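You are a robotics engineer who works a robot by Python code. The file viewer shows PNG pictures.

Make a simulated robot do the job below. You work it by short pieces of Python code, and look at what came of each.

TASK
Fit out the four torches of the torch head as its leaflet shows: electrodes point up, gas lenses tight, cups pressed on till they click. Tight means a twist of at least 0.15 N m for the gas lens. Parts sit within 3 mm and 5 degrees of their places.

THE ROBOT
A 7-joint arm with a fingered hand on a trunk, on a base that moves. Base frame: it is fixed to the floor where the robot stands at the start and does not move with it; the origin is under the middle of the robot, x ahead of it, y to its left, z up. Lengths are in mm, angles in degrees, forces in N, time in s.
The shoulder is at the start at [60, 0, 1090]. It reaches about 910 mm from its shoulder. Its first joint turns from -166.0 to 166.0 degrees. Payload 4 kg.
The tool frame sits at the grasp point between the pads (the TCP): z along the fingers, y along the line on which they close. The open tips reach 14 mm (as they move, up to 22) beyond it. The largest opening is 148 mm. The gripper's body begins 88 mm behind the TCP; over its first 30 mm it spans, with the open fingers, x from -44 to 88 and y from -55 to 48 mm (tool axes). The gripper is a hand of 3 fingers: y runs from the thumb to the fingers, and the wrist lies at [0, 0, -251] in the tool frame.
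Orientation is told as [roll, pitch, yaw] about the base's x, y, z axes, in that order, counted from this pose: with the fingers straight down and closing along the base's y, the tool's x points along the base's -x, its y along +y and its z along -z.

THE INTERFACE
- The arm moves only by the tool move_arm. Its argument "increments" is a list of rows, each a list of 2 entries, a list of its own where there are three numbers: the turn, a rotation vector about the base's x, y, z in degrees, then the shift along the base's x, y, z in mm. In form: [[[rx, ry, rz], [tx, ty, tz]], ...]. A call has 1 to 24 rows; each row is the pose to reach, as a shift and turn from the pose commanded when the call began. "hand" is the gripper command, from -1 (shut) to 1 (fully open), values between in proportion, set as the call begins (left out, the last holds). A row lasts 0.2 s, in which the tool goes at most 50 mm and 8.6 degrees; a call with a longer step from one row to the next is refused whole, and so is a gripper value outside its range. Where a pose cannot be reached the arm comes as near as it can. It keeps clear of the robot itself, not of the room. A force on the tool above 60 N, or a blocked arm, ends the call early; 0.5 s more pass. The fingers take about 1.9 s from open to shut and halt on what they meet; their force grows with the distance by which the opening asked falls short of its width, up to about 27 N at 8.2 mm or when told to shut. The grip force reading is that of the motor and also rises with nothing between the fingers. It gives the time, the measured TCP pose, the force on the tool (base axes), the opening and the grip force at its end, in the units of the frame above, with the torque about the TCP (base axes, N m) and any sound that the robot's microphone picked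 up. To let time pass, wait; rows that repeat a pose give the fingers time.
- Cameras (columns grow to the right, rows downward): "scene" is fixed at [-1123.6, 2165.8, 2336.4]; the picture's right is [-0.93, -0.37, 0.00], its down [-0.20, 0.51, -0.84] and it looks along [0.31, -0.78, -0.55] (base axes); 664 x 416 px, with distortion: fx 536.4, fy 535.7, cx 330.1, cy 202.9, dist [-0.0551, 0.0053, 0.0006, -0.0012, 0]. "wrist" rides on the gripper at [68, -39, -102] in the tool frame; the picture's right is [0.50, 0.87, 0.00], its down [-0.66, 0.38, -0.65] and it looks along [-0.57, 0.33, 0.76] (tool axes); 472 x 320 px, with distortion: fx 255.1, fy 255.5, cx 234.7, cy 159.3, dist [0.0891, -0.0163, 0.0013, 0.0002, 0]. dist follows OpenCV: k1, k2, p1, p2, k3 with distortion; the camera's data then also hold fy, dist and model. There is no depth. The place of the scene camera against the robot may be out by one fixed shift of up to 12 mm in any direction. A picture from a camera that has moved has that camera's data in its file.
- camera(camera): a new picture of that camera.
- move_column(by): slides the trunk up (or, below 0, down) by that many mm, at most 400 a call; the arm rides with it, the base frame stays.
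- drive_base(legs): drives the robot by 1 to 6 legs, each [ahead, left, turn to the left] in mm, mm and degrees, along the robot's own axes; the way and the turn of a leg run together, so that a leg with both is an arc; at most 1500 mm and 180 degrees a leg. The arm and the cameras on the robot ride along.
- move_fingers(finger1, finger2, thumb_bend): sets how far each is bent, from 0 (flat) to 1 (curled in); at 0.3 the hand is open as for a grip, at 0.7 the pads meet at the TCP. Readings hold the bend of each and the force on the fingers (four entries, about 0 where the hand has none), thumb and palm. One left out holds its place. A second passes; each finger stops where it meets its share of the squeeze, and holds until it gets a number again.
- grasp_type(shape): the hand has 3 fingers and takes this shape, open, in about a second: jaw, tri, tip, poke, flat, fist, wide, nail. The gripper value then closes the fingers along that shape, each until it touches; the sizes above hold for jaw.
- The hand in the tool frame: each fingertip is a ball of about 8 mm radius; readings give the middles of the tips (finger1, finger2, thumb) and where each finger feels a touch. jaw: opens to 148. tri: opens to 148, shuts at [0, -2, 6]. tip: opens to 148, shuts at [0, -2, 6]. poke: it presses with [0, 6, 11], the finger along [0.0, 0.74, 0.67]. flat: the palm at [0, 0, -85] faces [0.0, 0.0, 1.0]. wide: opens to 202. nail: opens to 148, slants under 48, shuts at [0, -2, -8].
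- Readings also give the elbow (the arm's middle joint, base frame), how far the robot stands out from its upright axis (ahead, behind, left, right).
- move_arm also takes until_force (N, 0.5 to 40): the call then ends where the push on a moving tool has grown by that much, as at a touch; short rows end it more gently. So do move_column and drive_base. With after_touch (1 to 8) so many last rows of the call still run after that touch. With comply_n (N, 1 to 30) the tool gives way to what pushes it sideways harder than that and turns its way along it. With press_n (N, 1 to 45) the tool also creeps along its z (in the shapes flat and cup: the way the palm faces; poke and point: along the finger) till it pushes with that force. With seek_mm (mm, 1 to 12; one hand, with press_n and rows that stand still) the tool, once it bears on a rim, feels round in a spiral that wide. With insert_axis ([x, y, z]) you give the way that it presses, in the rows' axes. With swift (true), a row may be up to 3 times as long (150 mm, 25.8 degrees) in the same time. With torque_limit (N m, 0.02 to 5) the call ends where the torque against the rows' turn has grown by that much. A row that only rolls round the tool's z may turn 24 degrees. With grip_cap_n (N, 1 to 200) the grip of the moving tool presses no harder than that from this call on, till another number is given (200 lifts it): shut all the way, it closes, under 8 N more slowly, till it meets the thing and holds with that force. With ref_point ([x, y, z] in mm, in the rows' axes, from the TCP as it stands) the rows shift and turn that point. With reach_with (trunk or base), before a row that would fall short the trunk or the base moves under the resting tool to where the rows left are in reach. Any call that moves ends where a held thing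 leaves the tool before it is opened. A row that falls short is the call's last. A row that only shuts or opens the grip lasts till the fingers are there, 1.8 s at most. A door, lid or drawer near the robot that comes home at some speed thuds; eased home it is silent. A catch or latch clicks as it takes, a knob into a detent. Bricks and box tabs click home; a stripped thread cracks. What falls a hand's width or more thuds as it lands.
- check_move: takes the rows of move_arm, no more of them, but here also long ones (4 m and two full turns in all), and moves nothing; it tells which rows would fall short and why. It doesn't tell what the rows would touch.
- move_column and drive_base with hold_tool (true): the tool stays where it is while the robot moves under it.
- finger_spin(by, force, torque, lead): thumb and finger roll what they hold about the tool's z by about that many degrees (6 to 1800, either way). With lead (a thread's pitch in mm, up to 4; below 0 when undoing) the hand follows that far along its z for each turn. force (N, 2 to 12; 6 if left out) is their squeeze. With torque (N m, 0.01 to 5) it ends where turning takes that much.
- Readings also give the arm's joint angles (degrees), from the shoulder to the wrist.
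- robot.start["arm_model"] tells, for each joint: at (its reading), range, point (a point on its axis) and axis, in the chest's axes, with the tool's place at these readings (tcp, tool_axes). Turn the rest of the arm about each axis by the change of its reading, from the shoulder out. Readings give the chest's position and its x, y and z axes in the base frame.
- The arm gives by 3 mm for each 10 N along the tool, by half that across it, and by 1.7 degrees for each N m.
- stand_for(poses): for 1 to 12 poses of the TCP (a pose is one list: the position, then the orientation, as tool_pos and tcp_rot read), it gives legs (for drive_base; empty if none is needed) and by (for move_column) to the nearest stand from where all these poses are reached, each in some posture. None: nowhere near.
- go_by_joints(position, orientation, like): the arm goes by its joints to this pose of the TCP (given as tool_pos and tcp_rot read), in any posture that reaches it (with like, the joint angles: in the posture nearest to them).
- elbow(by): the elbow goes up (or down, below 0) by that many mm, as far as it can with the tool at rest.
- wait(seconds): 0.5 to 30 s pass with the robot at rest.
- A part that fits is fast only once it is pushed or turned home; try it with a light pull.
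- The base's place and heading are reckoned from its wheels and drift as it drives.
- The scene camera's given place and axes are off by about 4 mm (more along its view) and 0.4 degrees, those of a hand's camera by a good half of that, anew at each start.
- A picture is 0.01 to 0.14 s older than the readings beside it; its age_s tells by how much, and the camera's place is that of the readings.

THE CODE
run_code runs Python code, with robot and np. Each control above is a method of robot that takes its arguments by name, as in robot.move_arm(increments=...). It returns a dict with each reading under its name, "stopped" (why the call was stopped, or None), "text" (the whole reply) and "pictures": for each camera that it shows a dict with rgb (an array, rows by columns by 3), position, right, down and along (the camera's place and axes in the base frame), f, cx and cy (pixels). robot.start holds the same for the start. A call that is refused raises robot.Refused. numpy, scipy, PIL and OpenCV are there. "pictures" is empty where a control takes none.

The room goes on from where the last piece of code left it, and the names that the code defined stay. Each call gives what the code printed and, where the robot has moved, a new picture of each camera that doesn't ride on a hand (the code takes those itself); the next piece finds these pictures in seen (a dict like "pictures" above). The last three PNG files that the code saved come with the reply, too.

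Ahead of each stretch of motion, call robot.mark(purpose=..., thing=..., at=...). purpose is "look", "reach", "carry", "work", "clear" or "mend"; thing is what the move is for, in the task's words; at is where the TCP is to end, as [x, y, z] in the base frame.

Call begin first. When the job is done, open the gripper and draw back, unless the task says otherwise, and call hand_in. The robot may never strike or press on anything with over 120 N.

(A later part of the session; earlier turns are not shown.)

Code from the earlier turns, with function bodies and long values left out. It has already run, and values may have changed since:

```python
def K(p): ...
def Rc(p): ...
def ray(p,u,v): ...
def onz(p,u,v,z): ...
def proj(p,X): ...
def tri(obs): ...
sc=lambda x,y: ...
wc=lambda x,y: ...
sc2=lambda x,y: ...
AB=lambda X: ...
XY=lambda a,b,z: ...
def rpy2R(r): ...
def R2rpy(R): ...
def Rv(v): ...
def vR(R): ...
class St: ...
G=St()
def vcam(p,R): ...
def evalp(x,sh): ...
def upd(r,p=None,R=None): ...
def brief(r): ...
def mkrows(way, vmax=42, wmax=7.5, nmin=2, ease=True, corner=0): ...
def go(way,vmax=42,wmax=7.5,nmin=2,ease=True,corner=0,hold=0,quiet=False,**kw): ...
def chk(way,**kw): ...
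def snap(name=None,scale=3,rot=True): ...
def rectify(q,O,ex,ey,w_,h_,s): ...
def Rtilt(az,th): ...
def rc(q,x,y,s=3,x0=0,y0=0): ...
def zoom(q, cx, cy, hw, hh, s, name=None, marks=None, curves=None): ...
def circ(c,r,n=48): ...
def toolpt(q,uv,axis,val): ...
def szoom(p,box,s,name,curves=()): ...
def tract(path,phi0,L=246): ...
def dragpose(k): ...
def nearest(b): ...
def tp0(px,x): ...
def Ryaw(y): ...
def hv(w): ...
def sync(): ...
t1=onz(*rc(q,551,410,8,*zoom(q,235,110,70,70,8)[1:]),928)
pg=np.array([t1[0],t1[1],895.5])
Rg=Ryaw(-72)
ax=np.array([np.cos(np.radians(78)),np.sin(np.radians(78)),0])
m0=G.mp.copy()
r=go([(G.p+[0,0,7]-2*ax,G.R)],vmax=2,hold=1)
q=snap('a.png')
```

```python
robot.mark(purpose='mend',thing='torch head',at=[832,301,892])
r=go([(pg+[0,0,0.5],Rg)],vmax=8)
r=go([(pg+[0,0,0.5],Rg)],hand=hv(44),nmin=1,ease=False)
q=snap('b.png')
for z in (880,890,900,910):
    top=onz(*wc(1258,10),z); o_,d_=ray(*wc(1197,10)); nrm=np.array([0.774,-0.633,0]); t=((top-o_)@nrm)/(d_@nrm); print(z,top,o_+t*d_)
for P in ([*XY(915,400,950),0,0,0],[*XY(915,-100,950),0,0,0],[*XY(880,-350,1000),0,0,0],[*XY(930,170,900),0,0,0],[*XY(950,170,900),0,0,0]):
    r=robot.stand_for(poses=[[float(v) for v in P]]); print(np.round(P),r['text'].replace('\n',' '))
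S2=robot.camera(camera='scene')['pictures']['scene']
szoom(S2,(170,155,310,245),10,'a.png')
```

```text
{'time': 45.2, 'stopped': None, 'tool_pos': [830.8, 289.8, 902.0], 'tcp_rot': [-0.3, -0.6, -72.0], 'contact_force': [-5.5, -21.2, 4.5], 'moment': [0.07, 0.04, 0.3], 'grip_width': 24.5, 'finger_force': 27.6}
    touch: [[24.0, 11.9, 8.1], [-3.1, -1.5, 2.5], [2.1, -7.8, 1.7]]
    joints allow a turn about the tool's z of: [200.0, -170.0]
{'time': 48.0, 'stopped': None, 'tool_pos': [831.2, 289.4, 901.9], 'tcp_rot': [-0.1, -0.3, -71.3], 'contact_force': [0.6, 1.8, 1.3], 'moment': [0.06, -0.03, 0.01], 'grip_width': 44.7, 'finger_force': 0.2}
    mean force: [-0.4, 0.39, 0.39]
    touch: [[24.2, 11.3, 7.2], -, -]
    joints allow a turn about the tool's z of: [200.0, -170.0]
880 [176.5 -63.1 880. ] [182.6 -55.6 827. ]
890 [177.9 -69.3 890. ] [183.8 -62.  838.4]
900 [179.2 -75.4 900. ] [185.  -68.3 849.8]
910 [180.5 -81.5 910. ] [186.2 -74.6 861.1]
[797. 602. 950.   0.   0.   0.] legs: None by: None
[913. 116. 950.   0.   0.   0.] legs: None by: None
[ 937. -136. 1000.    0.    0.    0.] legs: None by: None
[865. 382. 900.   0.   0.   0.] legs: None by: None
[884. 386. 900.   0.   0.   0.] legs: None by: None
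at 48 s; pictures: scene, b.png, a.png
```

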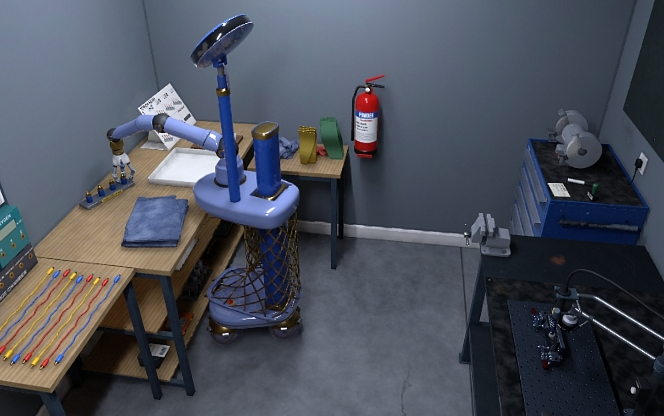

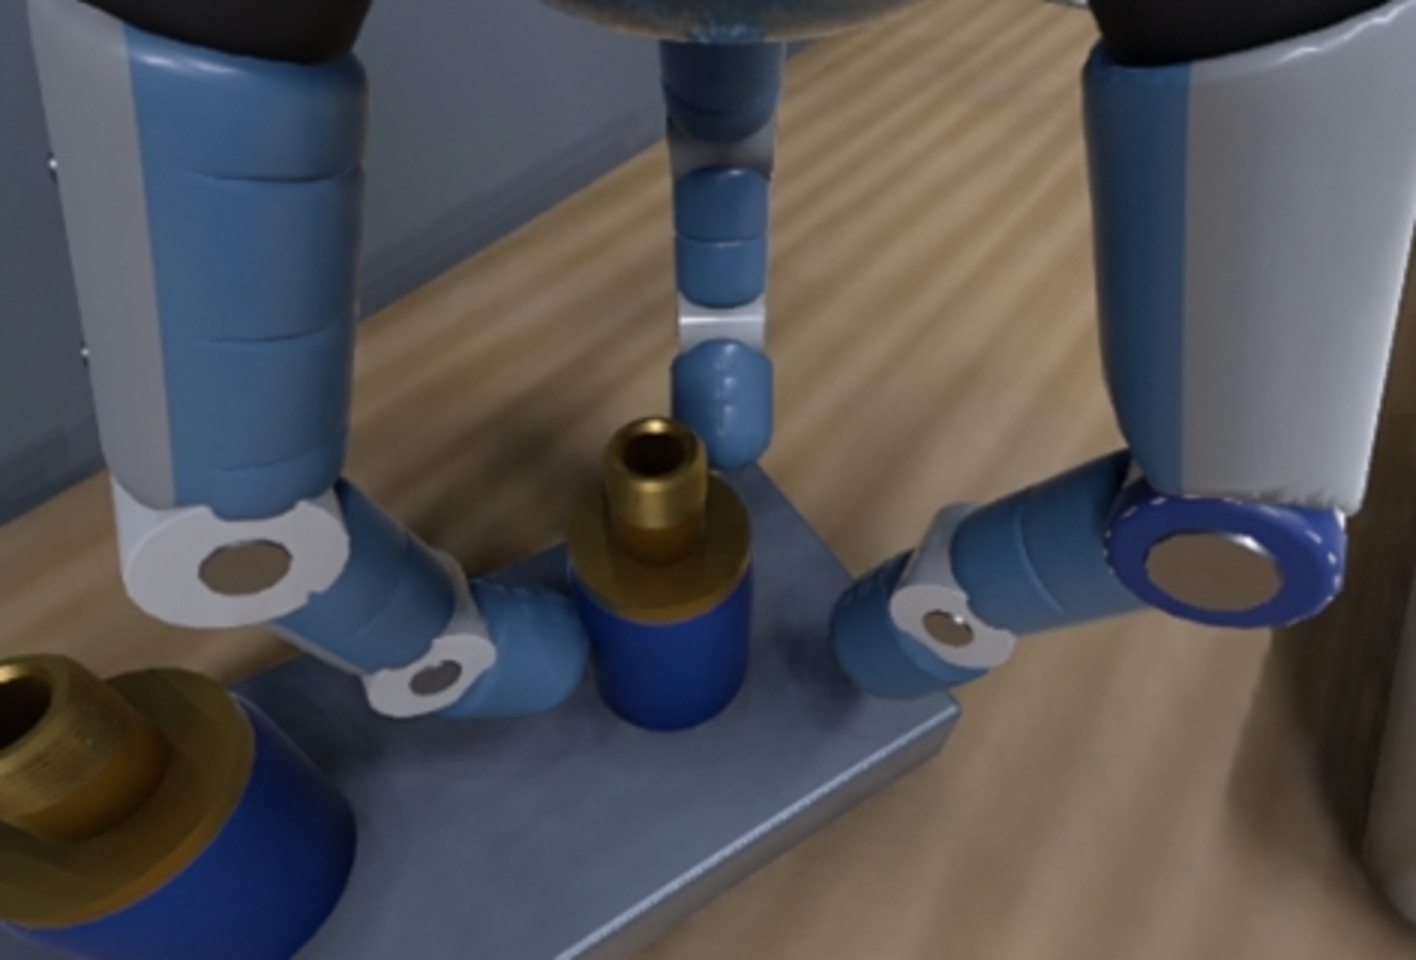

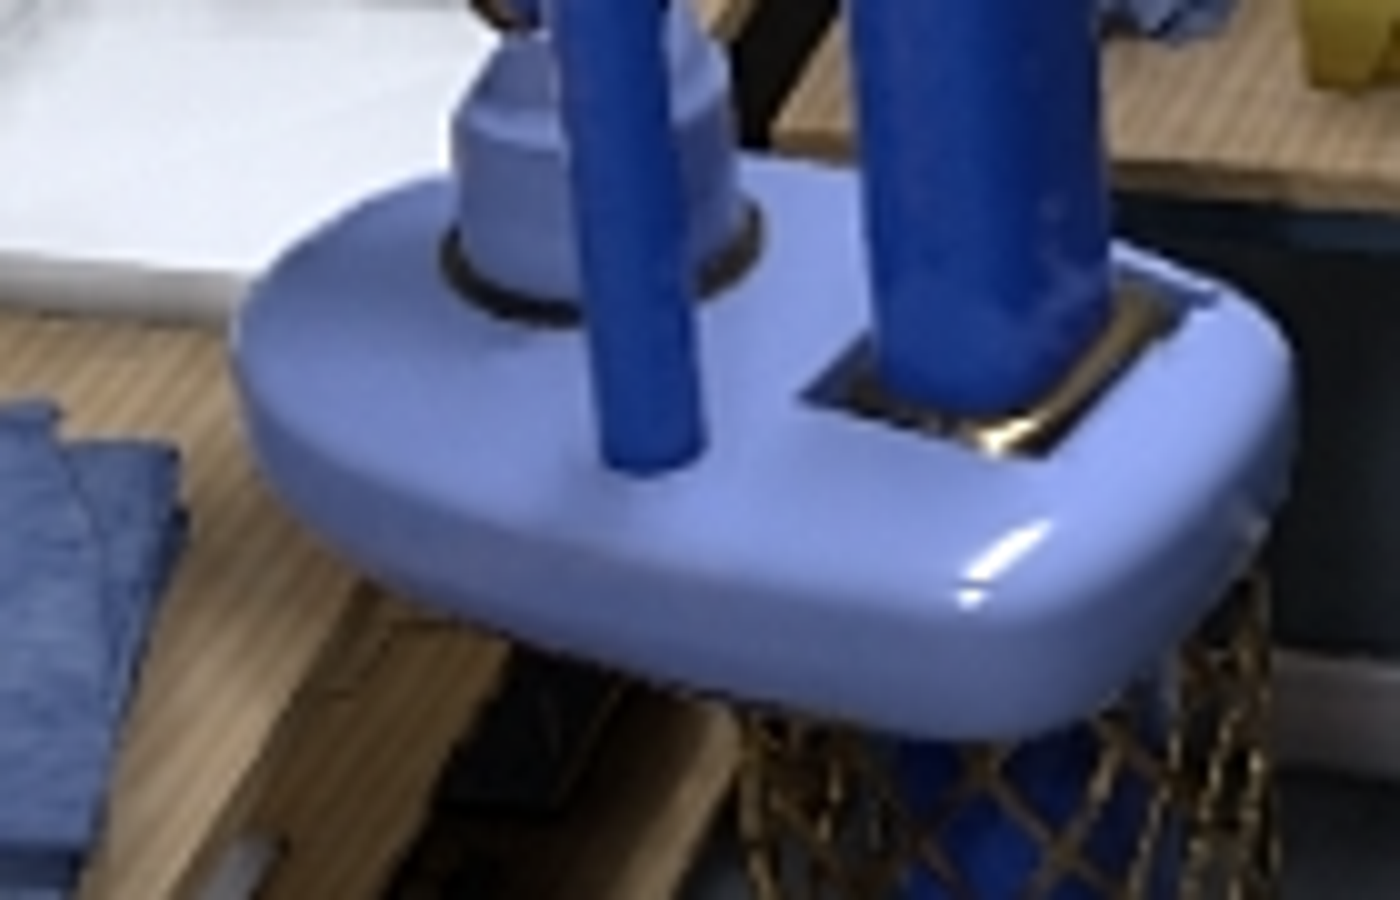

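```python
s3=lambda x,y:(S2,170+(x+.5)/10-.5,155+(y+.5)/10-.5)
base=np.array([148.2,219.3,0])
for z in (960,975,990): print('ring',z,onz(*s3(600,252),z)-base)
for z in (940,955):
    print(z,[ (onz(*s3(*a),z)-base)[:2].round() for a in [(760,152),(440,175),(330,215),(260,275),(232,345),(300,440),(450,520),(700,575),(1000,615),(1295,390),(1200,275)]])
for z in (880,895):
    print(z,[ (onz(*s3(*a),z)-base)[:2].round() for a in [(255,450),(330,560),(450,630),(700,695),(1000,740)]])
for n,a,z in [('cloth',(185,520),850),('cloth',(178,450),865),('cloth',(55,402),878),('cloth',(100,850),865)]: print(n,AB(onz(*s3(*a),z)))
for n,a,z in [('tray nl top',(895,683),880),('tray fl',(530,650),880),('tray nr',(1026,490),880)]: print(n,AB(onz(*sc(*a),z)))
for n,a,z in [('tray nl top',(1166,522),880),('tray fl',(920,768),880),('tray nr',(640,392),880),('fr',(545,703),880)]: print(n,AB(onz(*wc(*a),z)))
for n,a,z in [('cloth br top',(470,765),878),('cloth bl',(370,1055),850),('cloth bl top',(385,1022),878),('cloth back',(392,940),878)]: print(n,AB(onz(*sc(*a),z)))
X=onz(*rc(q,655,448),928);print('t1',X,AB(X)); print([AB(onz(*rc(q,*a),869)) for a in [(957,708),(560,958),(745,465)]])
```

```text
ring 960 [ 67.1 -18.2 960. ]
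ring 975 [ 52.5   3.2 975. ]
ring 990 [ 37.9  24.7 990. ]
940 [array([  62., -168.]), array([206., -84.]), array([236., -27.]), array([236.,  38.]), array([210., 101.]), array([129., 162.]), array([ 23., 196.]), array([-110.,  192.]), array([-255.,  169.]), array([-299.,  -59.]), array([-208., -140.])]
955 [array([  48., -145.]), array([190., -62.]), array([220.,  -6.]), array([219.,  58.]), array([194., 120.]), array([114., 182.]), array([  9., 214.]), array([-122.,  211.]), array([-265.,  188.]), array([-309.,  -37.]), array([-219., -118.])]
880 [array([205., 102.]), array([114., 173.]), array([ 27., 202.]), array([-111.,  204.]), array([-258.,  184.])]
895 [array([190., 121.]), array([100., 191.]), array([ 14., 220.]), array([-123.,  222.]), array([-268.,  202.])]
cloth [450.7 254.3 850. ]
cloth [467.6 214.4 865. ]
cloth [537.7 199.4 878. ]
cloth [378.5 542.2 865. ]
tray nl top [402.7  69.1 880. ]
tray fl [748.1  61.9 880. ]
tray nr [ 398.9 -300.2  880. ]
tray nl top [420.3  60.4 880. ]
tray fl [766.   51.6 880. ]
tray nr [ 417.6 -308.9  880. ]
fr [ 763.4 -312.3  880. ]
cloth br top [717.8 248.6 878. ]
cloth bl [636.  606.3 850. ]
cloth bl top [620.7 599.5 878. ]
cloth back [665.  498.6 878. ]
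t1 [831.6 299.8 928. ] [878.5  98.1 928. ]
[array([829.1,  75.4, 869. ]), array([862.1, 146.3, 869. ]), array([894.3,  47.7, 869. ])]
at 48 s; pictures: none, as the robot has not moved
```

```python
sync()
TH=12.5
def gripose(t_ab,phi,ztip,th=TH,azoff=0):
    R=Rtilt(13.45-phi+azoff,th); return (XY(t_ab[0],t_ab[1],ztip)-5.5*R[:,2],R)
t1ab=np.array([878.5,98.1]); phi=25.0
robot.mark(purpose='reach',thing='torch head',at=gripose(t1ab,phi,887)[0].round().tolist())
g=gripose(t1ab,phi,887)
r=go([(np.array([831.5,298.5,901.]),G.R),g],vmax=8,wmax=6)
r=robot.drive_base(legs=[[23.5,6,0]],hold_tool=True); upd(r); print(r['text'])
q=snap('a.png')
```

```text
{'time': 50.1, 'stopped': None, 'tool_pos': [830.9, 308.7, 891.7], 'tcp_rot': [12.4, 0.1, -102.5], 'contact_force': [-1.0, -2.8, 9.8], 'moment': [0.0, 0.3, 0.08], 'grip_width': 43.7, 'finger_force': 0.1}
    touch: [-, -, [-0.7, -29.3, 13.7]]
    joints allow a turn about the tool's z of: [180.0, -220.0]
time: 51.6
tool_pos: [831.2, 309.5, 892.2]
tcp_rot: [12.5, 0.1, -102.3]
contact_force: [3.2, -4.0, 13.3]
moment: [-0.03, 0.26, 0.07]
grip_width: 43.4
finger_force: 0.0
shape: jaw
bend: [0.58, 0.58, 0.58]
finger forces: [0.0, 0.0, 0.0, 0.1, 13.0, 0.0]
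fingertips: [[26.3, 15.0, 5.7], [-25.6, 15.1, 5.6], [-0.2, -27.5, 5.3]]
touch: [-, -, [-1.1, -30.3, 14.3]]
joint angles: [-20.2, 54.4, -15.7, 78.7, 13.0, 37.0, 14.3]
elbow: [508.9, 312.4, 1324.5]
trunk travel left (down, up): [-590.0, 0.0]
robot x, y, heading: [169.5, 221.9, -0.5]
stands out: [704.0, 330.0, 327.0, 325.0]
chest position: [170.2, 225.3, 1155.7]
chest axes: [[1.0, -0.009, 0.0006], [0.009, 1.0, 0.0003], [-0.0006, -0.0003, 1.0]]
at 52 s; pictures: scene, a.png
```

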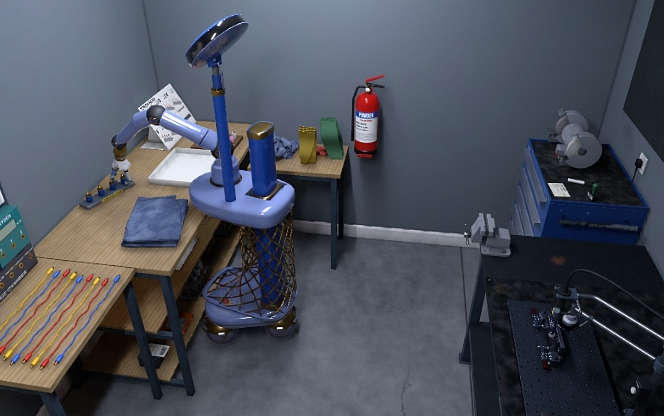

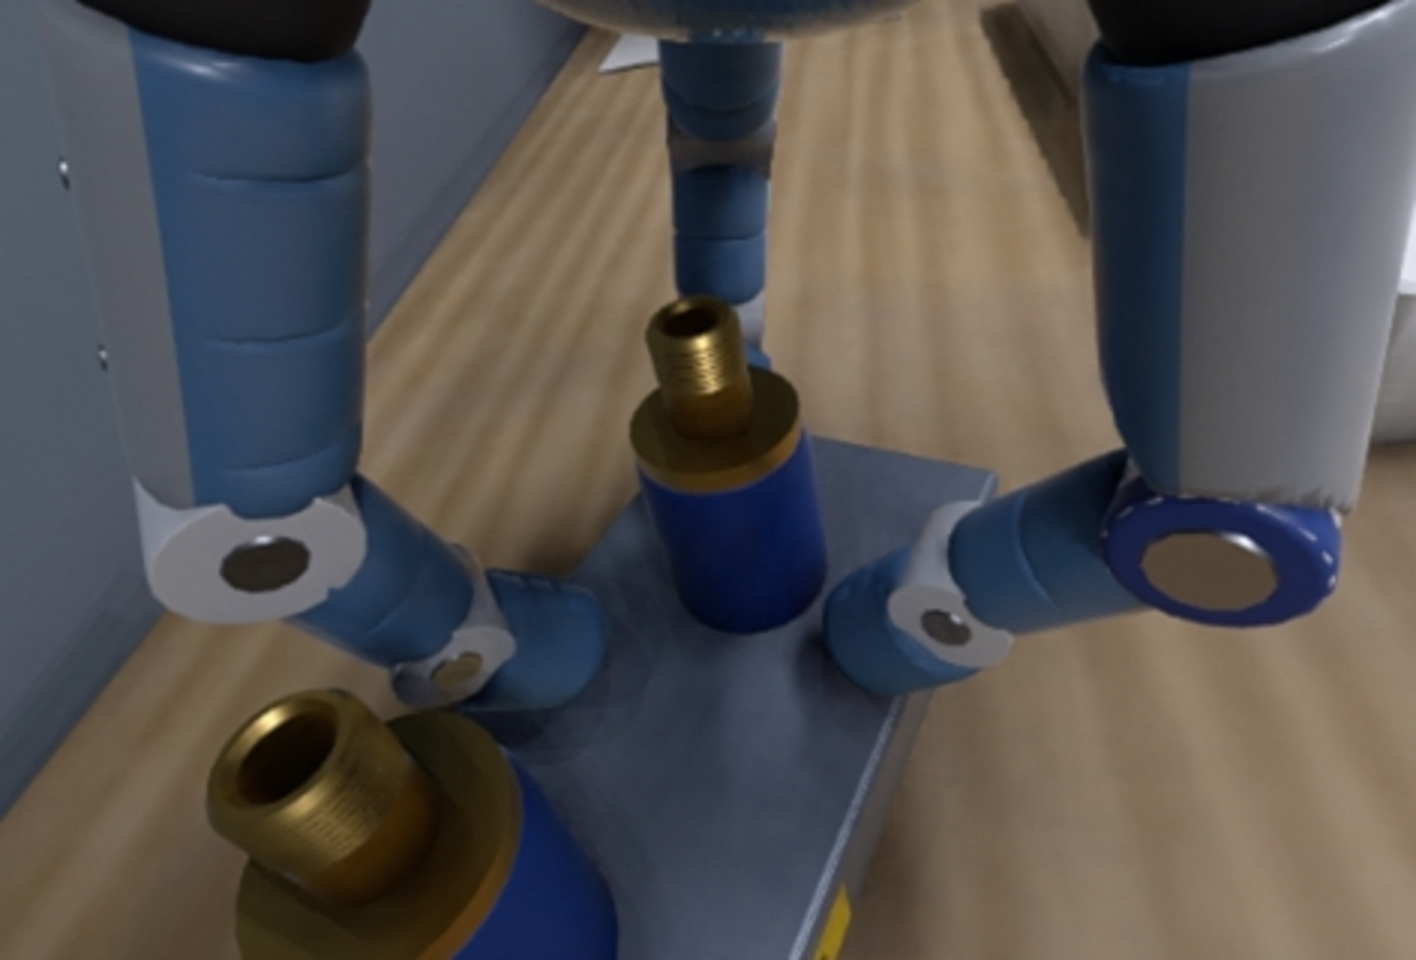

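```python
G.p=G.mp-0.5*np.array(G.last['contact_force'])
X=onz(*rc(q,690,320),928);print('t1',X,AB(X))
g=gripose(t1ab,phi,888)
r=go([(G.p+[0,-1,7],G.R),g],vmax=5); print(g[0])
q=snap(); 
a,x0,y0=zoom(q,235,150,70,70,8,'a.png',curves=[circ(XY(*t1ab,928),6.5),circ(XY(*t1ab,908),14.2),circ(XY(*t1ab,869),15)])
```

```text
t1 [830.4 300.7 928. ] [877.6  99.3 928. ]
{'time': 52.9, 'stopped': None, 'tool_pos': [832.3, 298.3, 901.2], 'tcp_rot': [12.6, 0.1, -101.8], 'contact_force': [0.3, -0.8, 0.0], 'moment': [-0.03, 0.03, -0.01], 'grip_width': 44.0, 'finger_force': 0.1}
    joints allow a turn about the tool's z of: [190.0, -230.0]
[830.4 300.  893.4]
at 53 s; pictures: scene, a.png
```

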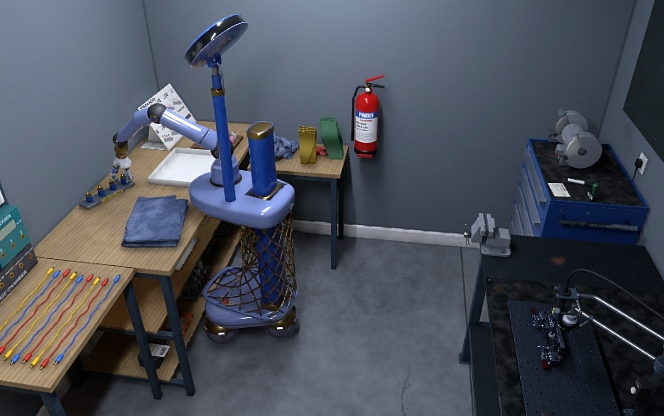

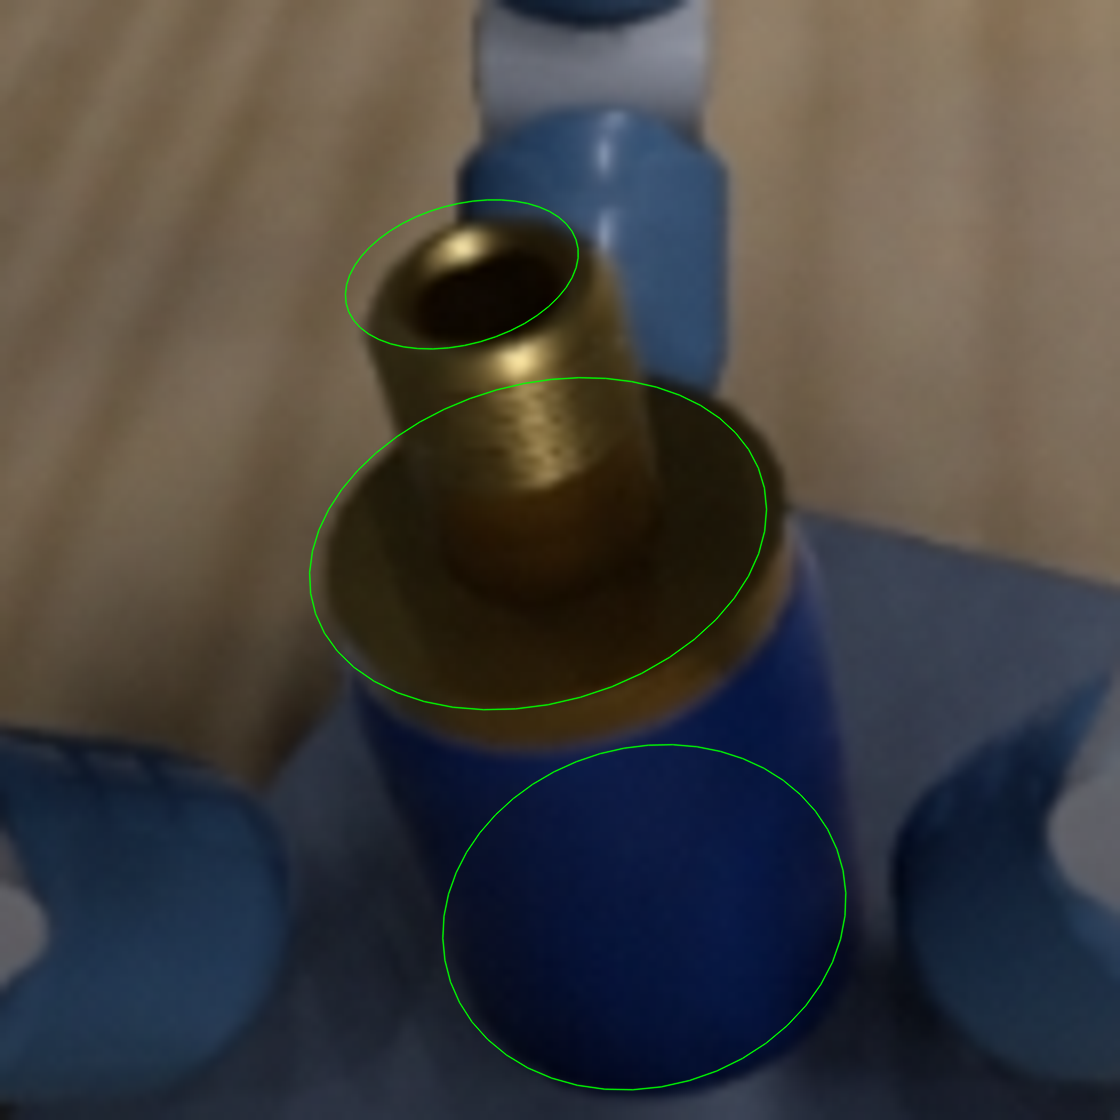

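```python
sync()
t1ab=np.array([877.8,99.0])
g=gripose(t1ab,phi,889)
r=go([g],hand=-1,vmax=5,hold=8); print({k:r.get(k) for k in ['finger forces','fingertips','touch']})
def swing_way(tab,phi0,phi1,end,ztip,lift,bias,th=TH,L=246,n=6,azoff=0):
    # end=+1: pivot lies toward +axis (grip on torch 1); -1: grip on torch 4. bias: mm/rad toward -axis
    way=[];axv=lambda f:np.array([np.sin(np.radians(f)),np.cos(np.radians(f))])
    piv=np.array(tab)+end*L*axv(phi0);prev=phi0
    for f in np.linspace(phi0,phi1,n+1):
        piv=piv-bias*abs(np.radians(f-prev))*axv((f+prev)/2);prev=f
        t=piv-end*L*axv(f); way.append(gripose(t,f,ztip+lift,th,azoff))
    return way,t
way,tend=swing_way(t1ab,25,0.5,1,889,13,15)
print(tend); chk(way[::2],vmax=30)
```

```text
{'time': 55.6, 'stopped': None, 'tool_pos': [829.9, 300.6, 894.4], 'tcp_rot': [12.0, -0.3, -101.2], 'contact_force': [0.1, -1.9, 0.3], 'moment': [0.01, 0.02, 0.05], 'grip_width': 24.5, 'finger_force': 18.7}
    mean force: [-0.43, -0.51, -0.13]
    touch: [[15.1, 9.0, 5.4], [-11.0, 7.8, 5.0], [0.5, -14.9, 5.8]]
    joints allow a turn about the tool's z of: [190.0, -230.0]
{'finger forces': [18.4, 16.4, 0.0, 0.0, 16.8, 0.0], 'fingertips': [[18.2, 11.2, 5.4], [-16.4, 8.8, 5.7], [0.6, -18.6, 5.3]], 'touch': [[15.1, 9.0, 5.4], [-11.0, 7.8, 5.0], [0.5, -14.9, 5.8]]}
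[978.2  69.8]
every row is in reach
fingertips at the last pose, as now bent (base frame): [[942.0, 317.0, 905.0], [948.0, 283.0, 904.0], [918.0, 292.0, 899.0]]
at 56 s; pictures: scene
```

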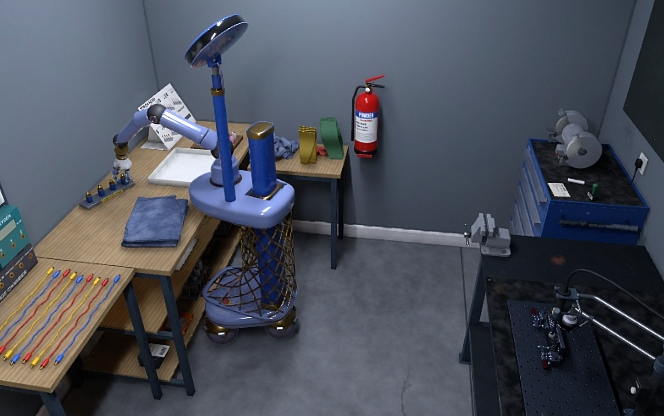

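```python
def rows_from(poses): return [[[round(float(v),3) for v in vR(R@G.R.T)],[round(float(v),2) for v in p_-G.p]] for p_,R in poses]
def swing(tab,phi0,phi1,end,ztip,bias,lift=14,ns=12,th=TH,down=True,azoff=0):
    way,tend=swing_way(tab,phi0,phi1,end,ztip,lift,bias,th,n=60,azoff=azoff)
    Z=np.array([0,0,1.]);poses=[(way[0][0]-Z*lift*(1-f),way[0][1]) for f in (0.3,0.6,0.85,1.0)]
    s=np.linspace(0,1,ns+1)[1:]; s=0.5*s+0.5*(0.5-0.5*np.cos(np.pi*s))
    poses+=[way[int(round(60*x))] for x in s]
    if down: poses+=[(way[-1][0]-Z*lift*f,way[-1][1]) for f in (0.2,0.5,0.8,1.0)]
    r=robot.move_arm(increments=rows_from(poses)); upd(r,*poses[-1]); brief(r); print({k:r.get(k) for k in ['finger forces','fingertips']}, 'aim',poses[-1][0])
    return tend
robot.mark(purpose='carry',thing='torch head',at=way[-1][0].round().tolist())
tend=swing(t1ab,25,0.5,1,889,15)
q=snap('a.png')
```

```text
{'time': 59.8, 'stopped': None, 'tool_pos': [934.5, 294.8, 897.1], 'tcp_rot': [12.0, -0.1, -77.0], 'contact_force': [-0.6, -3.2, -15.0], 'moment': [0.01, 0.12, 0.08], 'grip_width': 22.6, 'finger_force': 27.2}
    touch: [[15.9, 8.0, 6.3], [-11.1, 5.8, 5.6], [1.1, -14.8, 7.3]]
    joints allow a turn about the tool's z of: [190.0, -170.0]
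{'finger forces': [23.9, 21.5, 0.0, 0.0, 25.3, 0.0], 'fingertips': [[19.1, 10.4, 6.5], [-16.3, 6.5, 5.3], [0.0, -18.9, 6.4]]} aim [934.  295.1 894.4]
at 60 s; pictures: scene, a.png
```

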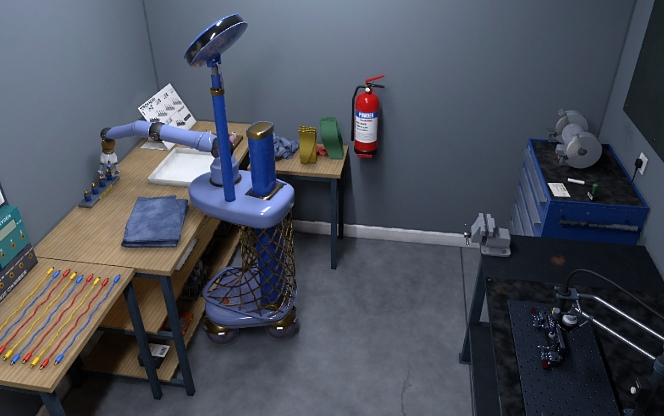

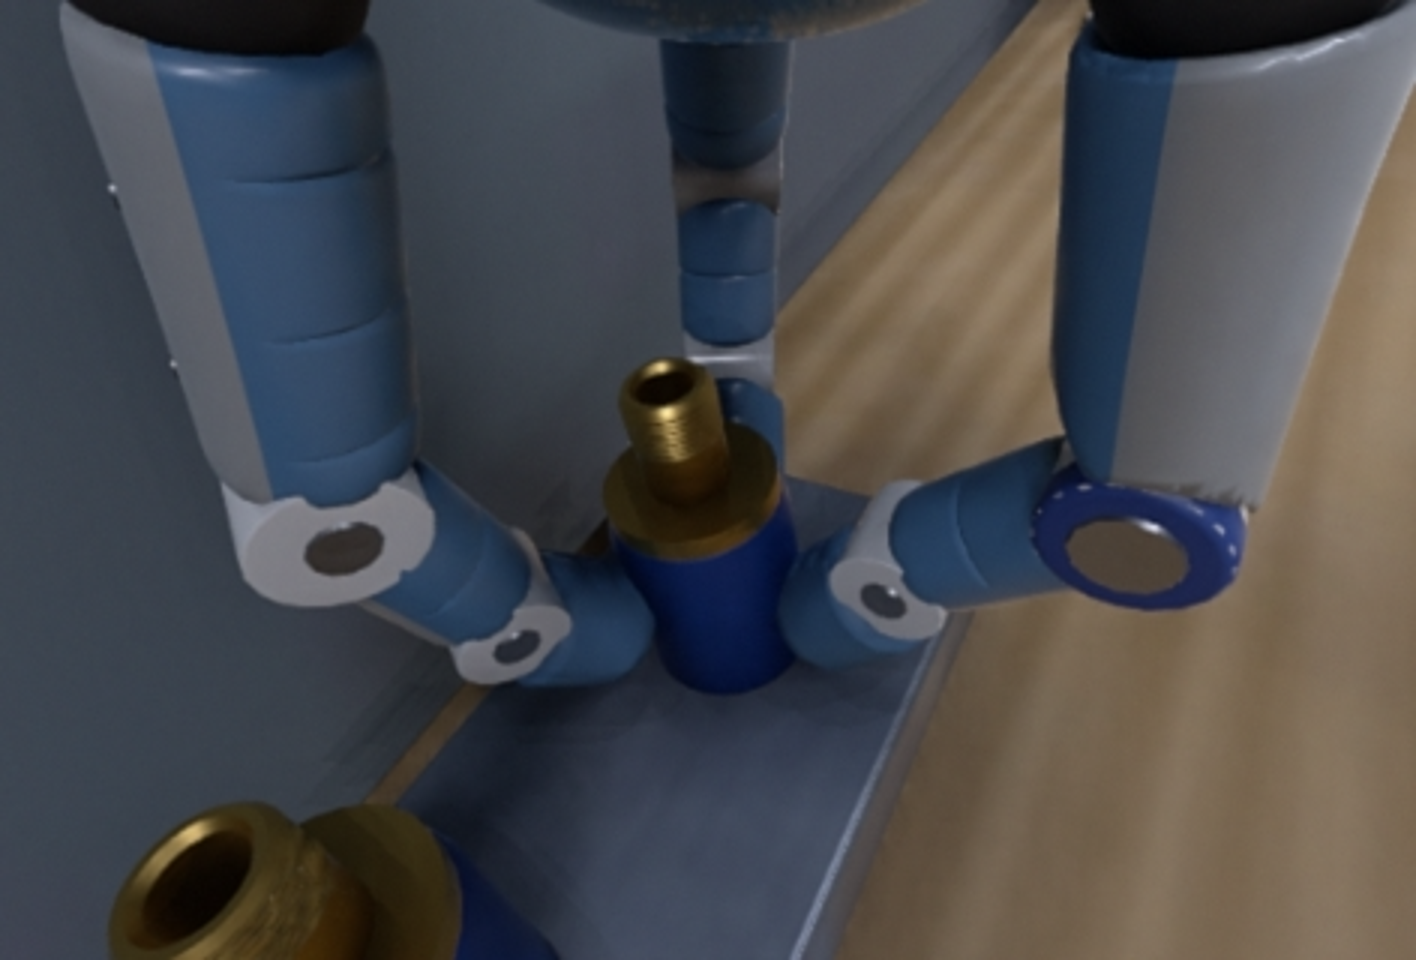

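```python
A=AB(onz(*rc(q,664,383),930));B=AB(onz(*rc(q,197,868),930)); print(A,B,np.linalg.norm(B-A),np.degrees(np.arctan2(*(B-A)[:2])))
print([AB(onz(*rc(q,*a),871)) for a in [(793,958),(925,650)]])
phi=np.degrees(np.arctan2(*(B-A)[:2]))
t4=A[:2]+216*np.array([np.sin(np.radians(phi)),np.cos(np.radians(phi))]); print(t4)
robot.mark(purpose='clear',thing='torch head',at=(G.mp+[-10,0,55]).round().tolist())
r=go([(G.p+[0,0,-4],G.R)],vmax=3)
r=go([(G.p+[0,0,0],G.R)],hand=hv(46),nmin=1,ease=False)
```

```text
[974.7  73.6 930. ] [976.7 141.6 930. ] 68.05611681466175 1.6817788524011856
[array([943.6, 114.2, 871. ]), array([942.8,  62.4, 871. ])]
[981.1 289.5]
{'time': 60.6, 'stopped': None, 'tool_pos': [934.3, 294.8, 896.7], 'tcp_rot': [12.1, -0.1, -77.0], 'contact_force': [-0.7, -2.9, -8.7], 'moment': [0.02, 0.09, 0.07], 'grip_width': 22.6, 'finger_force': 27.2}
    touch: [[14.9, 9.0, 5.7], [-10.2, 6.4, 4.8], [0.9, -15.7, 5.6]]
    joints allow a turn about the tool's z of: [190.0, -170.0]
{'time': 63.6, 'stopped': None, 'tool_pos': [933.1, 293.0, 901.2], 'tcp_rot': [12.4, 0.1, -76.9], 'contact_force': [0.8, -0.6, -0.5], 'moment': [-0.01, -0.01, -0.04], 'grip_width': 45.5, 'finger_force': 0.2}
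    mean force: [-0.28, -0.14, -3.06]
    joints allow a turn about the tool's z of: [190.0, -170.0]
at 64 s; pictures: scene
```

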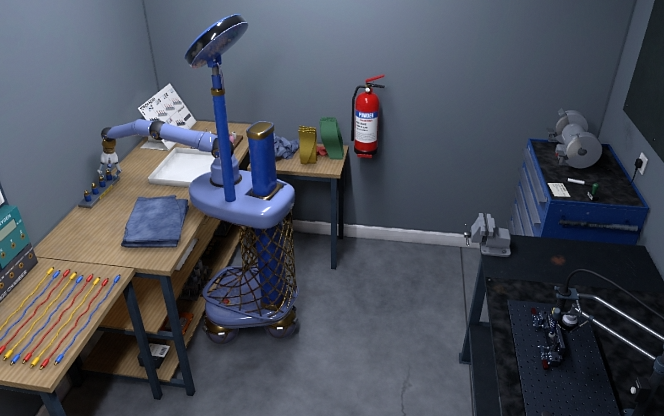

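```python
g=gripose(t4,phi,889,14,4)
up=G.p+[-10,-2,62]
over=(g[0]+[-6,-1,58],g[1])
chk([(up,G.R),over,g],vmax=30)
robot.mark(purpose='reach',thing='torch head',at=g[0].round().tolist())
r=go([(up,G.R),over],vmax=32,corner=0.5); print(over[0])
q=snap('a.png')
```

```text
every row is in reach
fingertips at the last pose, as now bent (base frame): [[894.0, 541.0, 893.0], [909.0, 490.0, 893.0], [859.0, 502.0, 882.0]]
{'time': 66.3, 'stopped': None, 'tool_pos': [880.6, 510.3, 951.9], 'tcp_rot': [13.5, -0.2, -74.2], 'contact_force': [0.4, -0.2, 0.2], 'moment': [-0.02, -0.03, 0.02], 'grip_width': 45.5, 'finger_force': 0.0}
    joints allow a turn about the tool's z of: [170.0, -190.0]
[879.6 508.4 952.3]
at 66 s; pictures: scene, a.png
```

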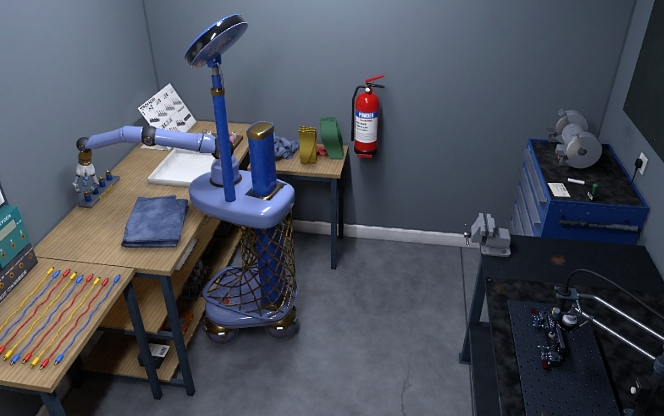

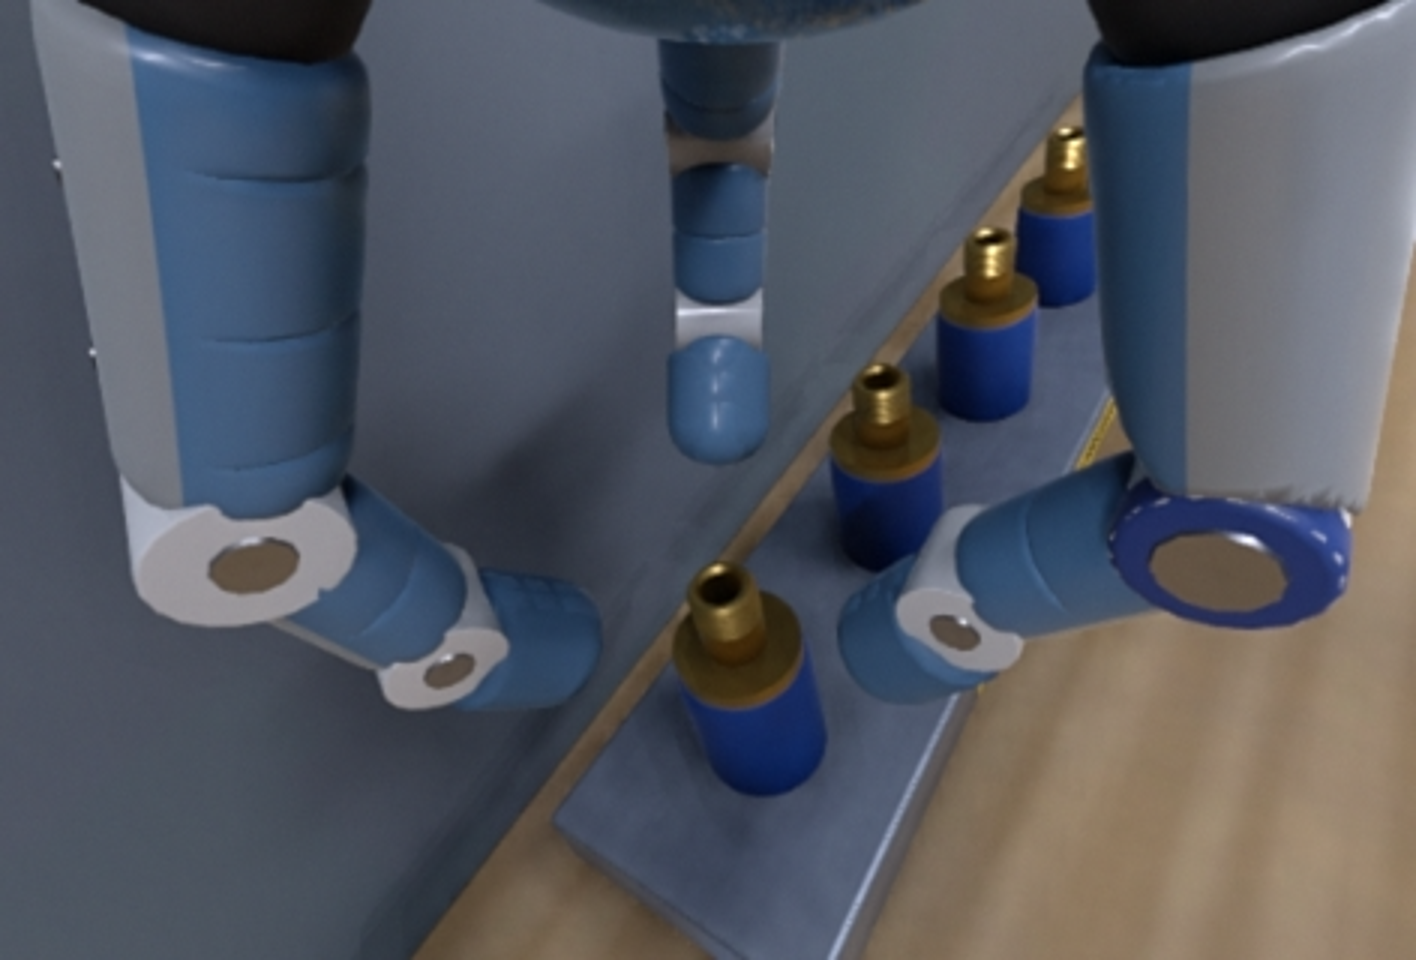

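```python
for z in (926,928,930):
    Ts=np.array([AB(onz(*rc(q,*a),z)) for a in [(1068,132),(990,237),(879,377),(718,587)]]); print(z,Ts[:,:2].round(1).tolist(),np.linalg.norm(np.diff(Ts,axis=0),axis=1))
print(AB(onz(*rc(q,553,821),869)),AB(onz(*rc(q,413,958),850)))
Ts=np.array([AB(onz(*rc(q,*a),928)) for a in [(1068,132),(990,237),(879,377),(718,587)]])
phi=np.degrees(np.arctan2(*(Ts[3]-Ts[1])[:2])); t4=Ts[3,:2]; print(phi,t4)
def corners(t4,f):
    v=np.array([np.sin(np.radians(f)),np.cos(np.radians(f))]);uu=np.array([v[1],-v[0]]); return t4+42*v-35*uu,t4+42*v+35*uu,t4-258*v+35*uu
for f1 in (-30,-40,-45,-50,-53,-56):
    way,te=swing_way(t4,phi,f1,-1,889,13,15,14,azoff=4); print(f1,te,*corners(te,f1))
for n,a,z in [('cloth',(468,765),878),('cloth',(468,775),865),('cloth',(466,790),850)]: print(n,AB(onz(*sc(*a),z)))
```

```text
926 [[979.4, 66.5], [979.9, 140.3], [982.0, 212.8], [983.3, 286.3]] [73.8 72.5 73.5]
928 [[978.3, 71.6], [978.7, 144.1], [980.8, 215.3], [982.1, 287.5]] [72.5 71.3 72.2]
930 [[977.1, 76.6], [977.5, 147.8], [979.5, 217.8], [980.8, 288.8]] [71.2 70.  70.9]
[1017.7  327.3  869. ] [1038.6  363.8  850. ]
1.3710379974535507 [982.1 287.5]
-30 [855.2 246.8] [803.9 265.7] [864.5 300.7] [1014.5   40.8]
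-40 [821.6 220. ] [767.8 229.7] [821.4 274.7] [1014.2   44.9]
-45 [806.7 204.6] [752.2 209.5] [801.7 259. ] [1013.8   46.9]
-50 [793.1 187.9] [738.4 188.1] [783.4 241.7] [1013.3   48.8]
-53 [785.7 177.3] [731.1 174.6] [773.2 230.5] [1012.8   50. ]
-56 [778.9 166.4] [724.5 160.8] [763.6 218.9] [1012.3   51.1]
cloth [719.5 248.8 878. ]
cloth [724.  244.9 865. ]
cloth [728.5 246.  850. ]
at 66 s; pictures: none, as the robot has not moved
```

```python
G.p=G.p+0.5*(G.mp-G.p)
g=gripose(t4,phi,889.5,14,4)
r=go([(g[0]+[-2,0,25],g[1]),g],vmax=18); print(g[0])
r=go([g],hand=-1,nmin=1,ease=False,hold=2); print({k:r.get(k) for k in ['finger forces','fingertips','touch']})
way,te=swing_way(t4,phi,-53,-1,889.5,14,15,14,azoff=4); chk(way[::2],vmax=30)
```

```text
{'time': 67.7, 'stopped': None, 'tool_pos': [887.5, 508.5, 894.2], 'tcp_rot': [14.0, -0.1, -73.8], 'contact_force': [-0.3, 0.3, 3.0], 'moment': [0.01, 0.08, -0.02], 'grip_width': 45.7, 'finger_force': 0.1}
    touch: [-, -, [0.8, -32.5, 15.3]]
    joints allow a turn about the tool's z of: [170.0, -190.0]
[887.  507.7 894.8]
{'time': 69.3, 'stopped': None, 'tool_pos': [888.2, 507.7, 894.0], 'tcp_rot': [13.9, -0.2, -73.6], 'contact_force': [-1.3, -1.1, 0.4], 'moment': [-0.01, 0.06, 0.11], 'grip_width': 26.2, 'finger_force': 26.7}
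    mean force: [-0.77, -0.4, 0.43]
    touch: [[12.6, 8.5, 4.9], [-13.0, 7.8, 4.2], [-0.2, -15.3, 6.0]]
    joints allow a turn about the tool's z of: [170.0, -190.0]
{'finger forces': [22.6, 23.2, 0.1, 0.0, 26.3, 0.0], 'fingertips': [[16.6, 10.1, 5.2], [-16.7, 11.4, 5.1], [-0.6, -19.0, 5.3]], 'touch': [[12.6, 8.5, 4.9], [-13.0, 7.8, 4.2], [-0.2, -15.3, 6.0]]}
every row is in reach
fingertips at the last pose, as now bent (base frame): [[710.0, 370.0, 907.0], [743.0, 359.0, 908.0], [717.0, 338.0, 900.0]]
at 69 s; pictures: scene
```

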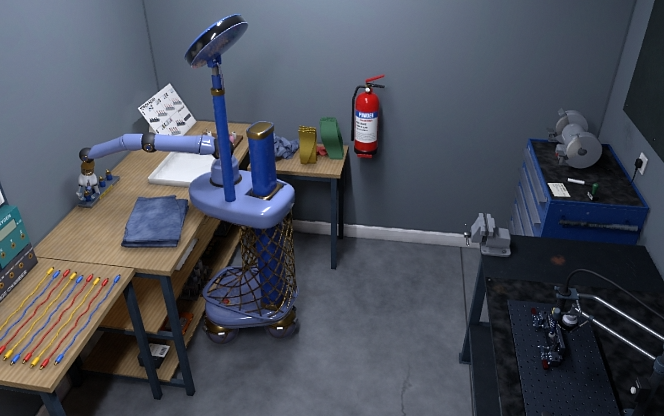

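```python
way,te=swing_way(t4,phi,-53,-1,889.5,14,13,14,n=60,azoff=4)
robot.mark(purpose='carry',thing='torch head',at=(way[-1][0]-[0,0,14]).round().tolist())
Z=np.array([0,0,1.])
poses=[(way[0][0]-Z*14*(1-f),way[0][1]) for f in (0.3,0.6,0.85,1.0)]+[way[i] for i in (2,5,9,13,17,21,24,26)]
r=robot.move_arm(increments=rows_from(poses)); upd(r,*poses[-1]); brief(r); print({k:r.get(k) for k in ['finger forces','fingertips']},poses[-1][0], G.mR.T@np.array(r['contact_force']))
F_t=G.mR.T@np.array(r['contact_force'])
if not r['stopped'] and abs(F_t[0])<8:
    poses=[way[i] for i in (28,32,36,40,44,48,52,56,59,60)]+[(way[-1][0]-Z*19*f,way[-1][1]) for f in (0.2,0.5,0.8,1.0)]
    r=robot.move_arm(increments=rows_from(poses)); upd(r,*poses[-1]); brief(r); print({k:r.get(k) for k in ['finger forces','fingertips']},poses[-1][0], G.mR.T@np.array(r['contact_force']))
q=snap('a.png')
```

```text
{'time': 72.1, 'stopped': None, 'tool_pos': [795.5, 463.4, 910.3], 'tcp_rot': [13.6, 0.3, -50.0], 'contact_force': [-2.0, 2.2, -21.9], 'moment': [0.0, 0.16, 0.09], 'grip_width': 25.3, 'finger_force': 26.5}
    touch: [[14.0, 6.8, 5.0], [-12.1, 6.7, 4.8], [1.3, -14.8, 5.4]]
    joints allow a turn about the tool's z of: [230.0, -190.0]
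{'finger forces': [23.1, 21.5, 0.0, 0.1, 23.9, 0.0], 'fingertips': [[18.1, 8.6, 4.1], [-17.1, 9.1, 6.8], [0.0, -20.0, 5.1]]} [797.6 461.8 908.8] [ 2.9 -5.3 21.3]
{'time': 75.1, 'stopped': None, 'tool_pos': [720.7, 355.6, 896.9], 'tcp_rot': [13.9, -0.2, -19.2], 'contact_force': [-6.5, 2.1, -7.2], 'moment': [-0.11, 0.06, 0.0], 'grip_width': 24.9, 'finger_force': 27.6}
    touch: [[14.5, 7.0, 5.8], [-12.6, 6.9, 5.1], [0.7, -14.2, 6.1]]
    joints allow a turn about the tool's z of: [280.0, -160.0]
{'finger forces': [26.0, 22.7, 0.0, 0.0, 23.8, 0.0], 'fingertips': [[19.5, 8.2, 5.9], [-15.6, 8.8, 5.3], [-0.5, -19.6, 4.7]]} [721.3 355.4 889.8] [ 6.9 -1.9  6.9]
at 75 s; pictures: scene, a.png
```

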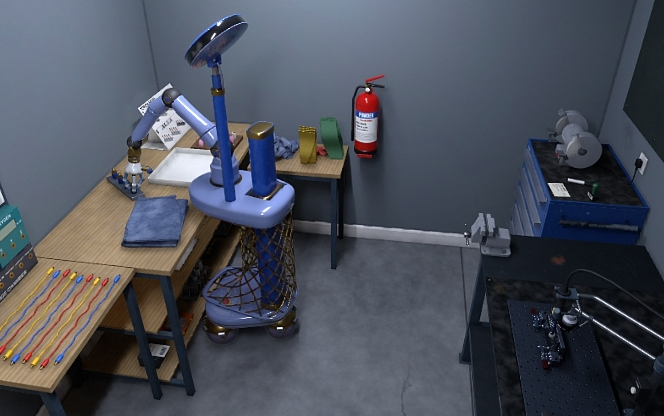

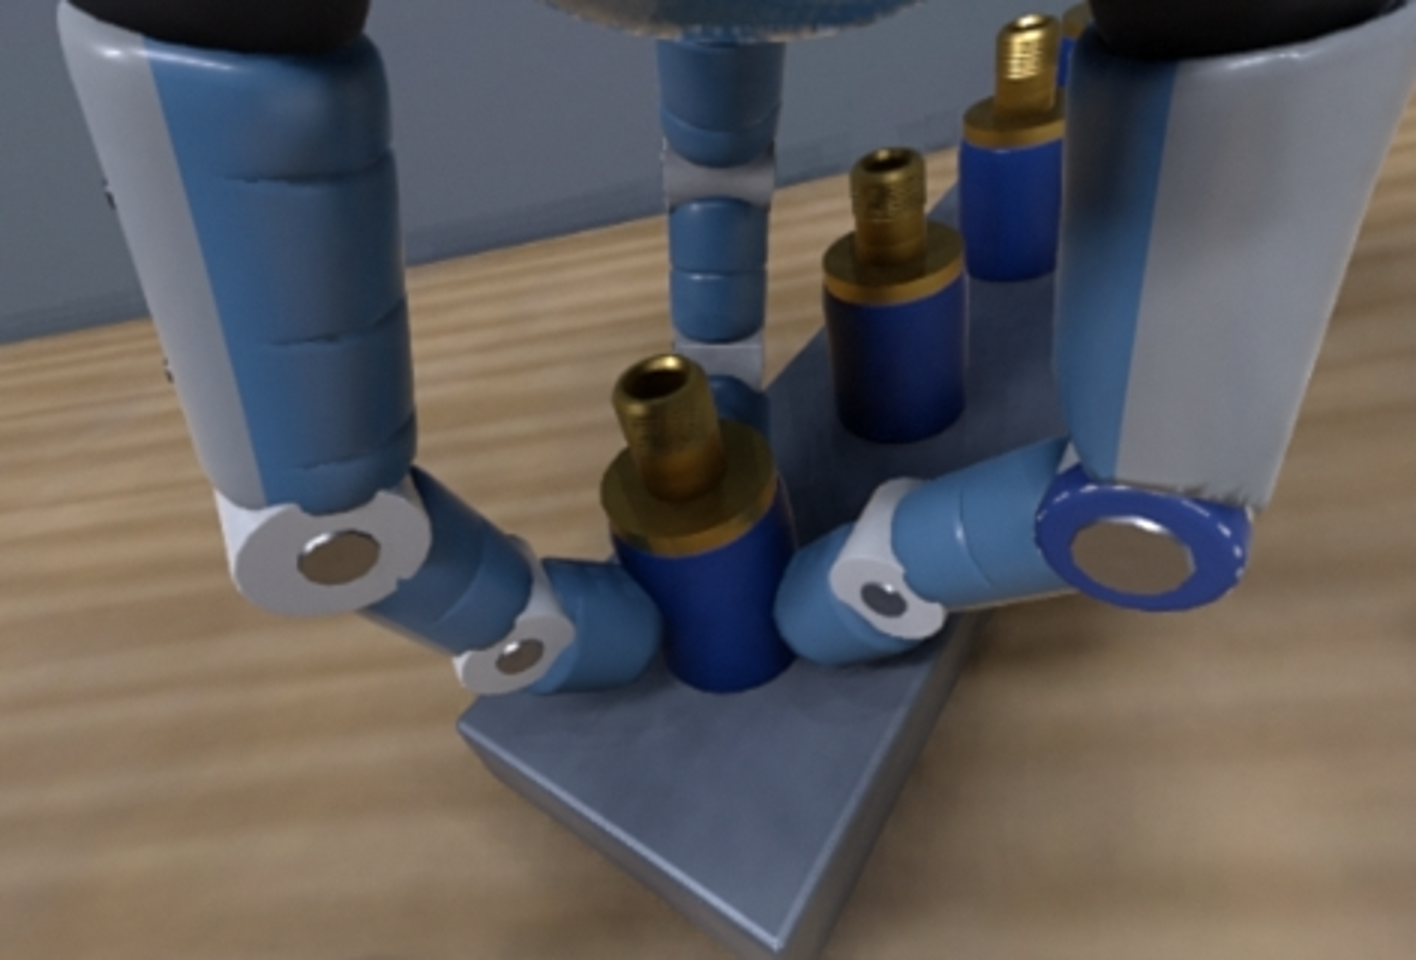

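```python
Ts=np.array([AB(onz(*rc(q,*a),928)) for a in [(1028,20),(888,160),(659,380)]]); print(Ts)
phi=np.degrees(np.arctan2(*(Ts[2]-Ts[1])[:2])); print(phi)
phi=-53.; v=np.array([np.sin(np.radians(phi)),np.cos(np.radians(phi))])
t1ab=Ts[2,:2]-216*v; print(t1ab)
def open_go(w,way,**kw):
    gk={k:kw.pop(k) for k in ('vmax','wmax','corner') if k in kw}
    rows=[[[0,0,0],[0,0,0]]]+mkrows(way,**gk); assert len(rows)<=24,len(rows)
    r=robot.move_arm(increments=rows,hand=hv(w),**kw); upd(r,*way[-1]); brief(r); return r
g=gripose(t1ab,phi,888,9,-53)
over=(g[0]+[-3,0,58],g[1])
robot.mark(purpose='reach',thing='torch head',at=g[0].round().tolist())
r=open_go(46,[(G.p+[0,0,64],G.R),over],vmax=30,corner=0.4); print(over[0])
q=snap('a.png')
```

```text
[[903.7  90.6 928. ]
 [842.  135.5 928. ]
 [782.6 179.8 928. ]]
-53.264305700365455
[955.1  49.8]
{'time': 79.7, 'stopped': None, 'tool_pos': [913.1, 270.9, 954.1], 'tcp_rot': [8.6, -0.2, -76.1], 'contact_force': [0.1, 0.1, -0.4], 'moment': [0.0, -0.04, 0.01], 'grip_width': 47.0, 'finger_force': 0.1}
    joints allow a turn about the tool's z of: [190.0, -170.0]
[913.5 270.4 951.4]
at 80 s; pictures: scene, a.png
```

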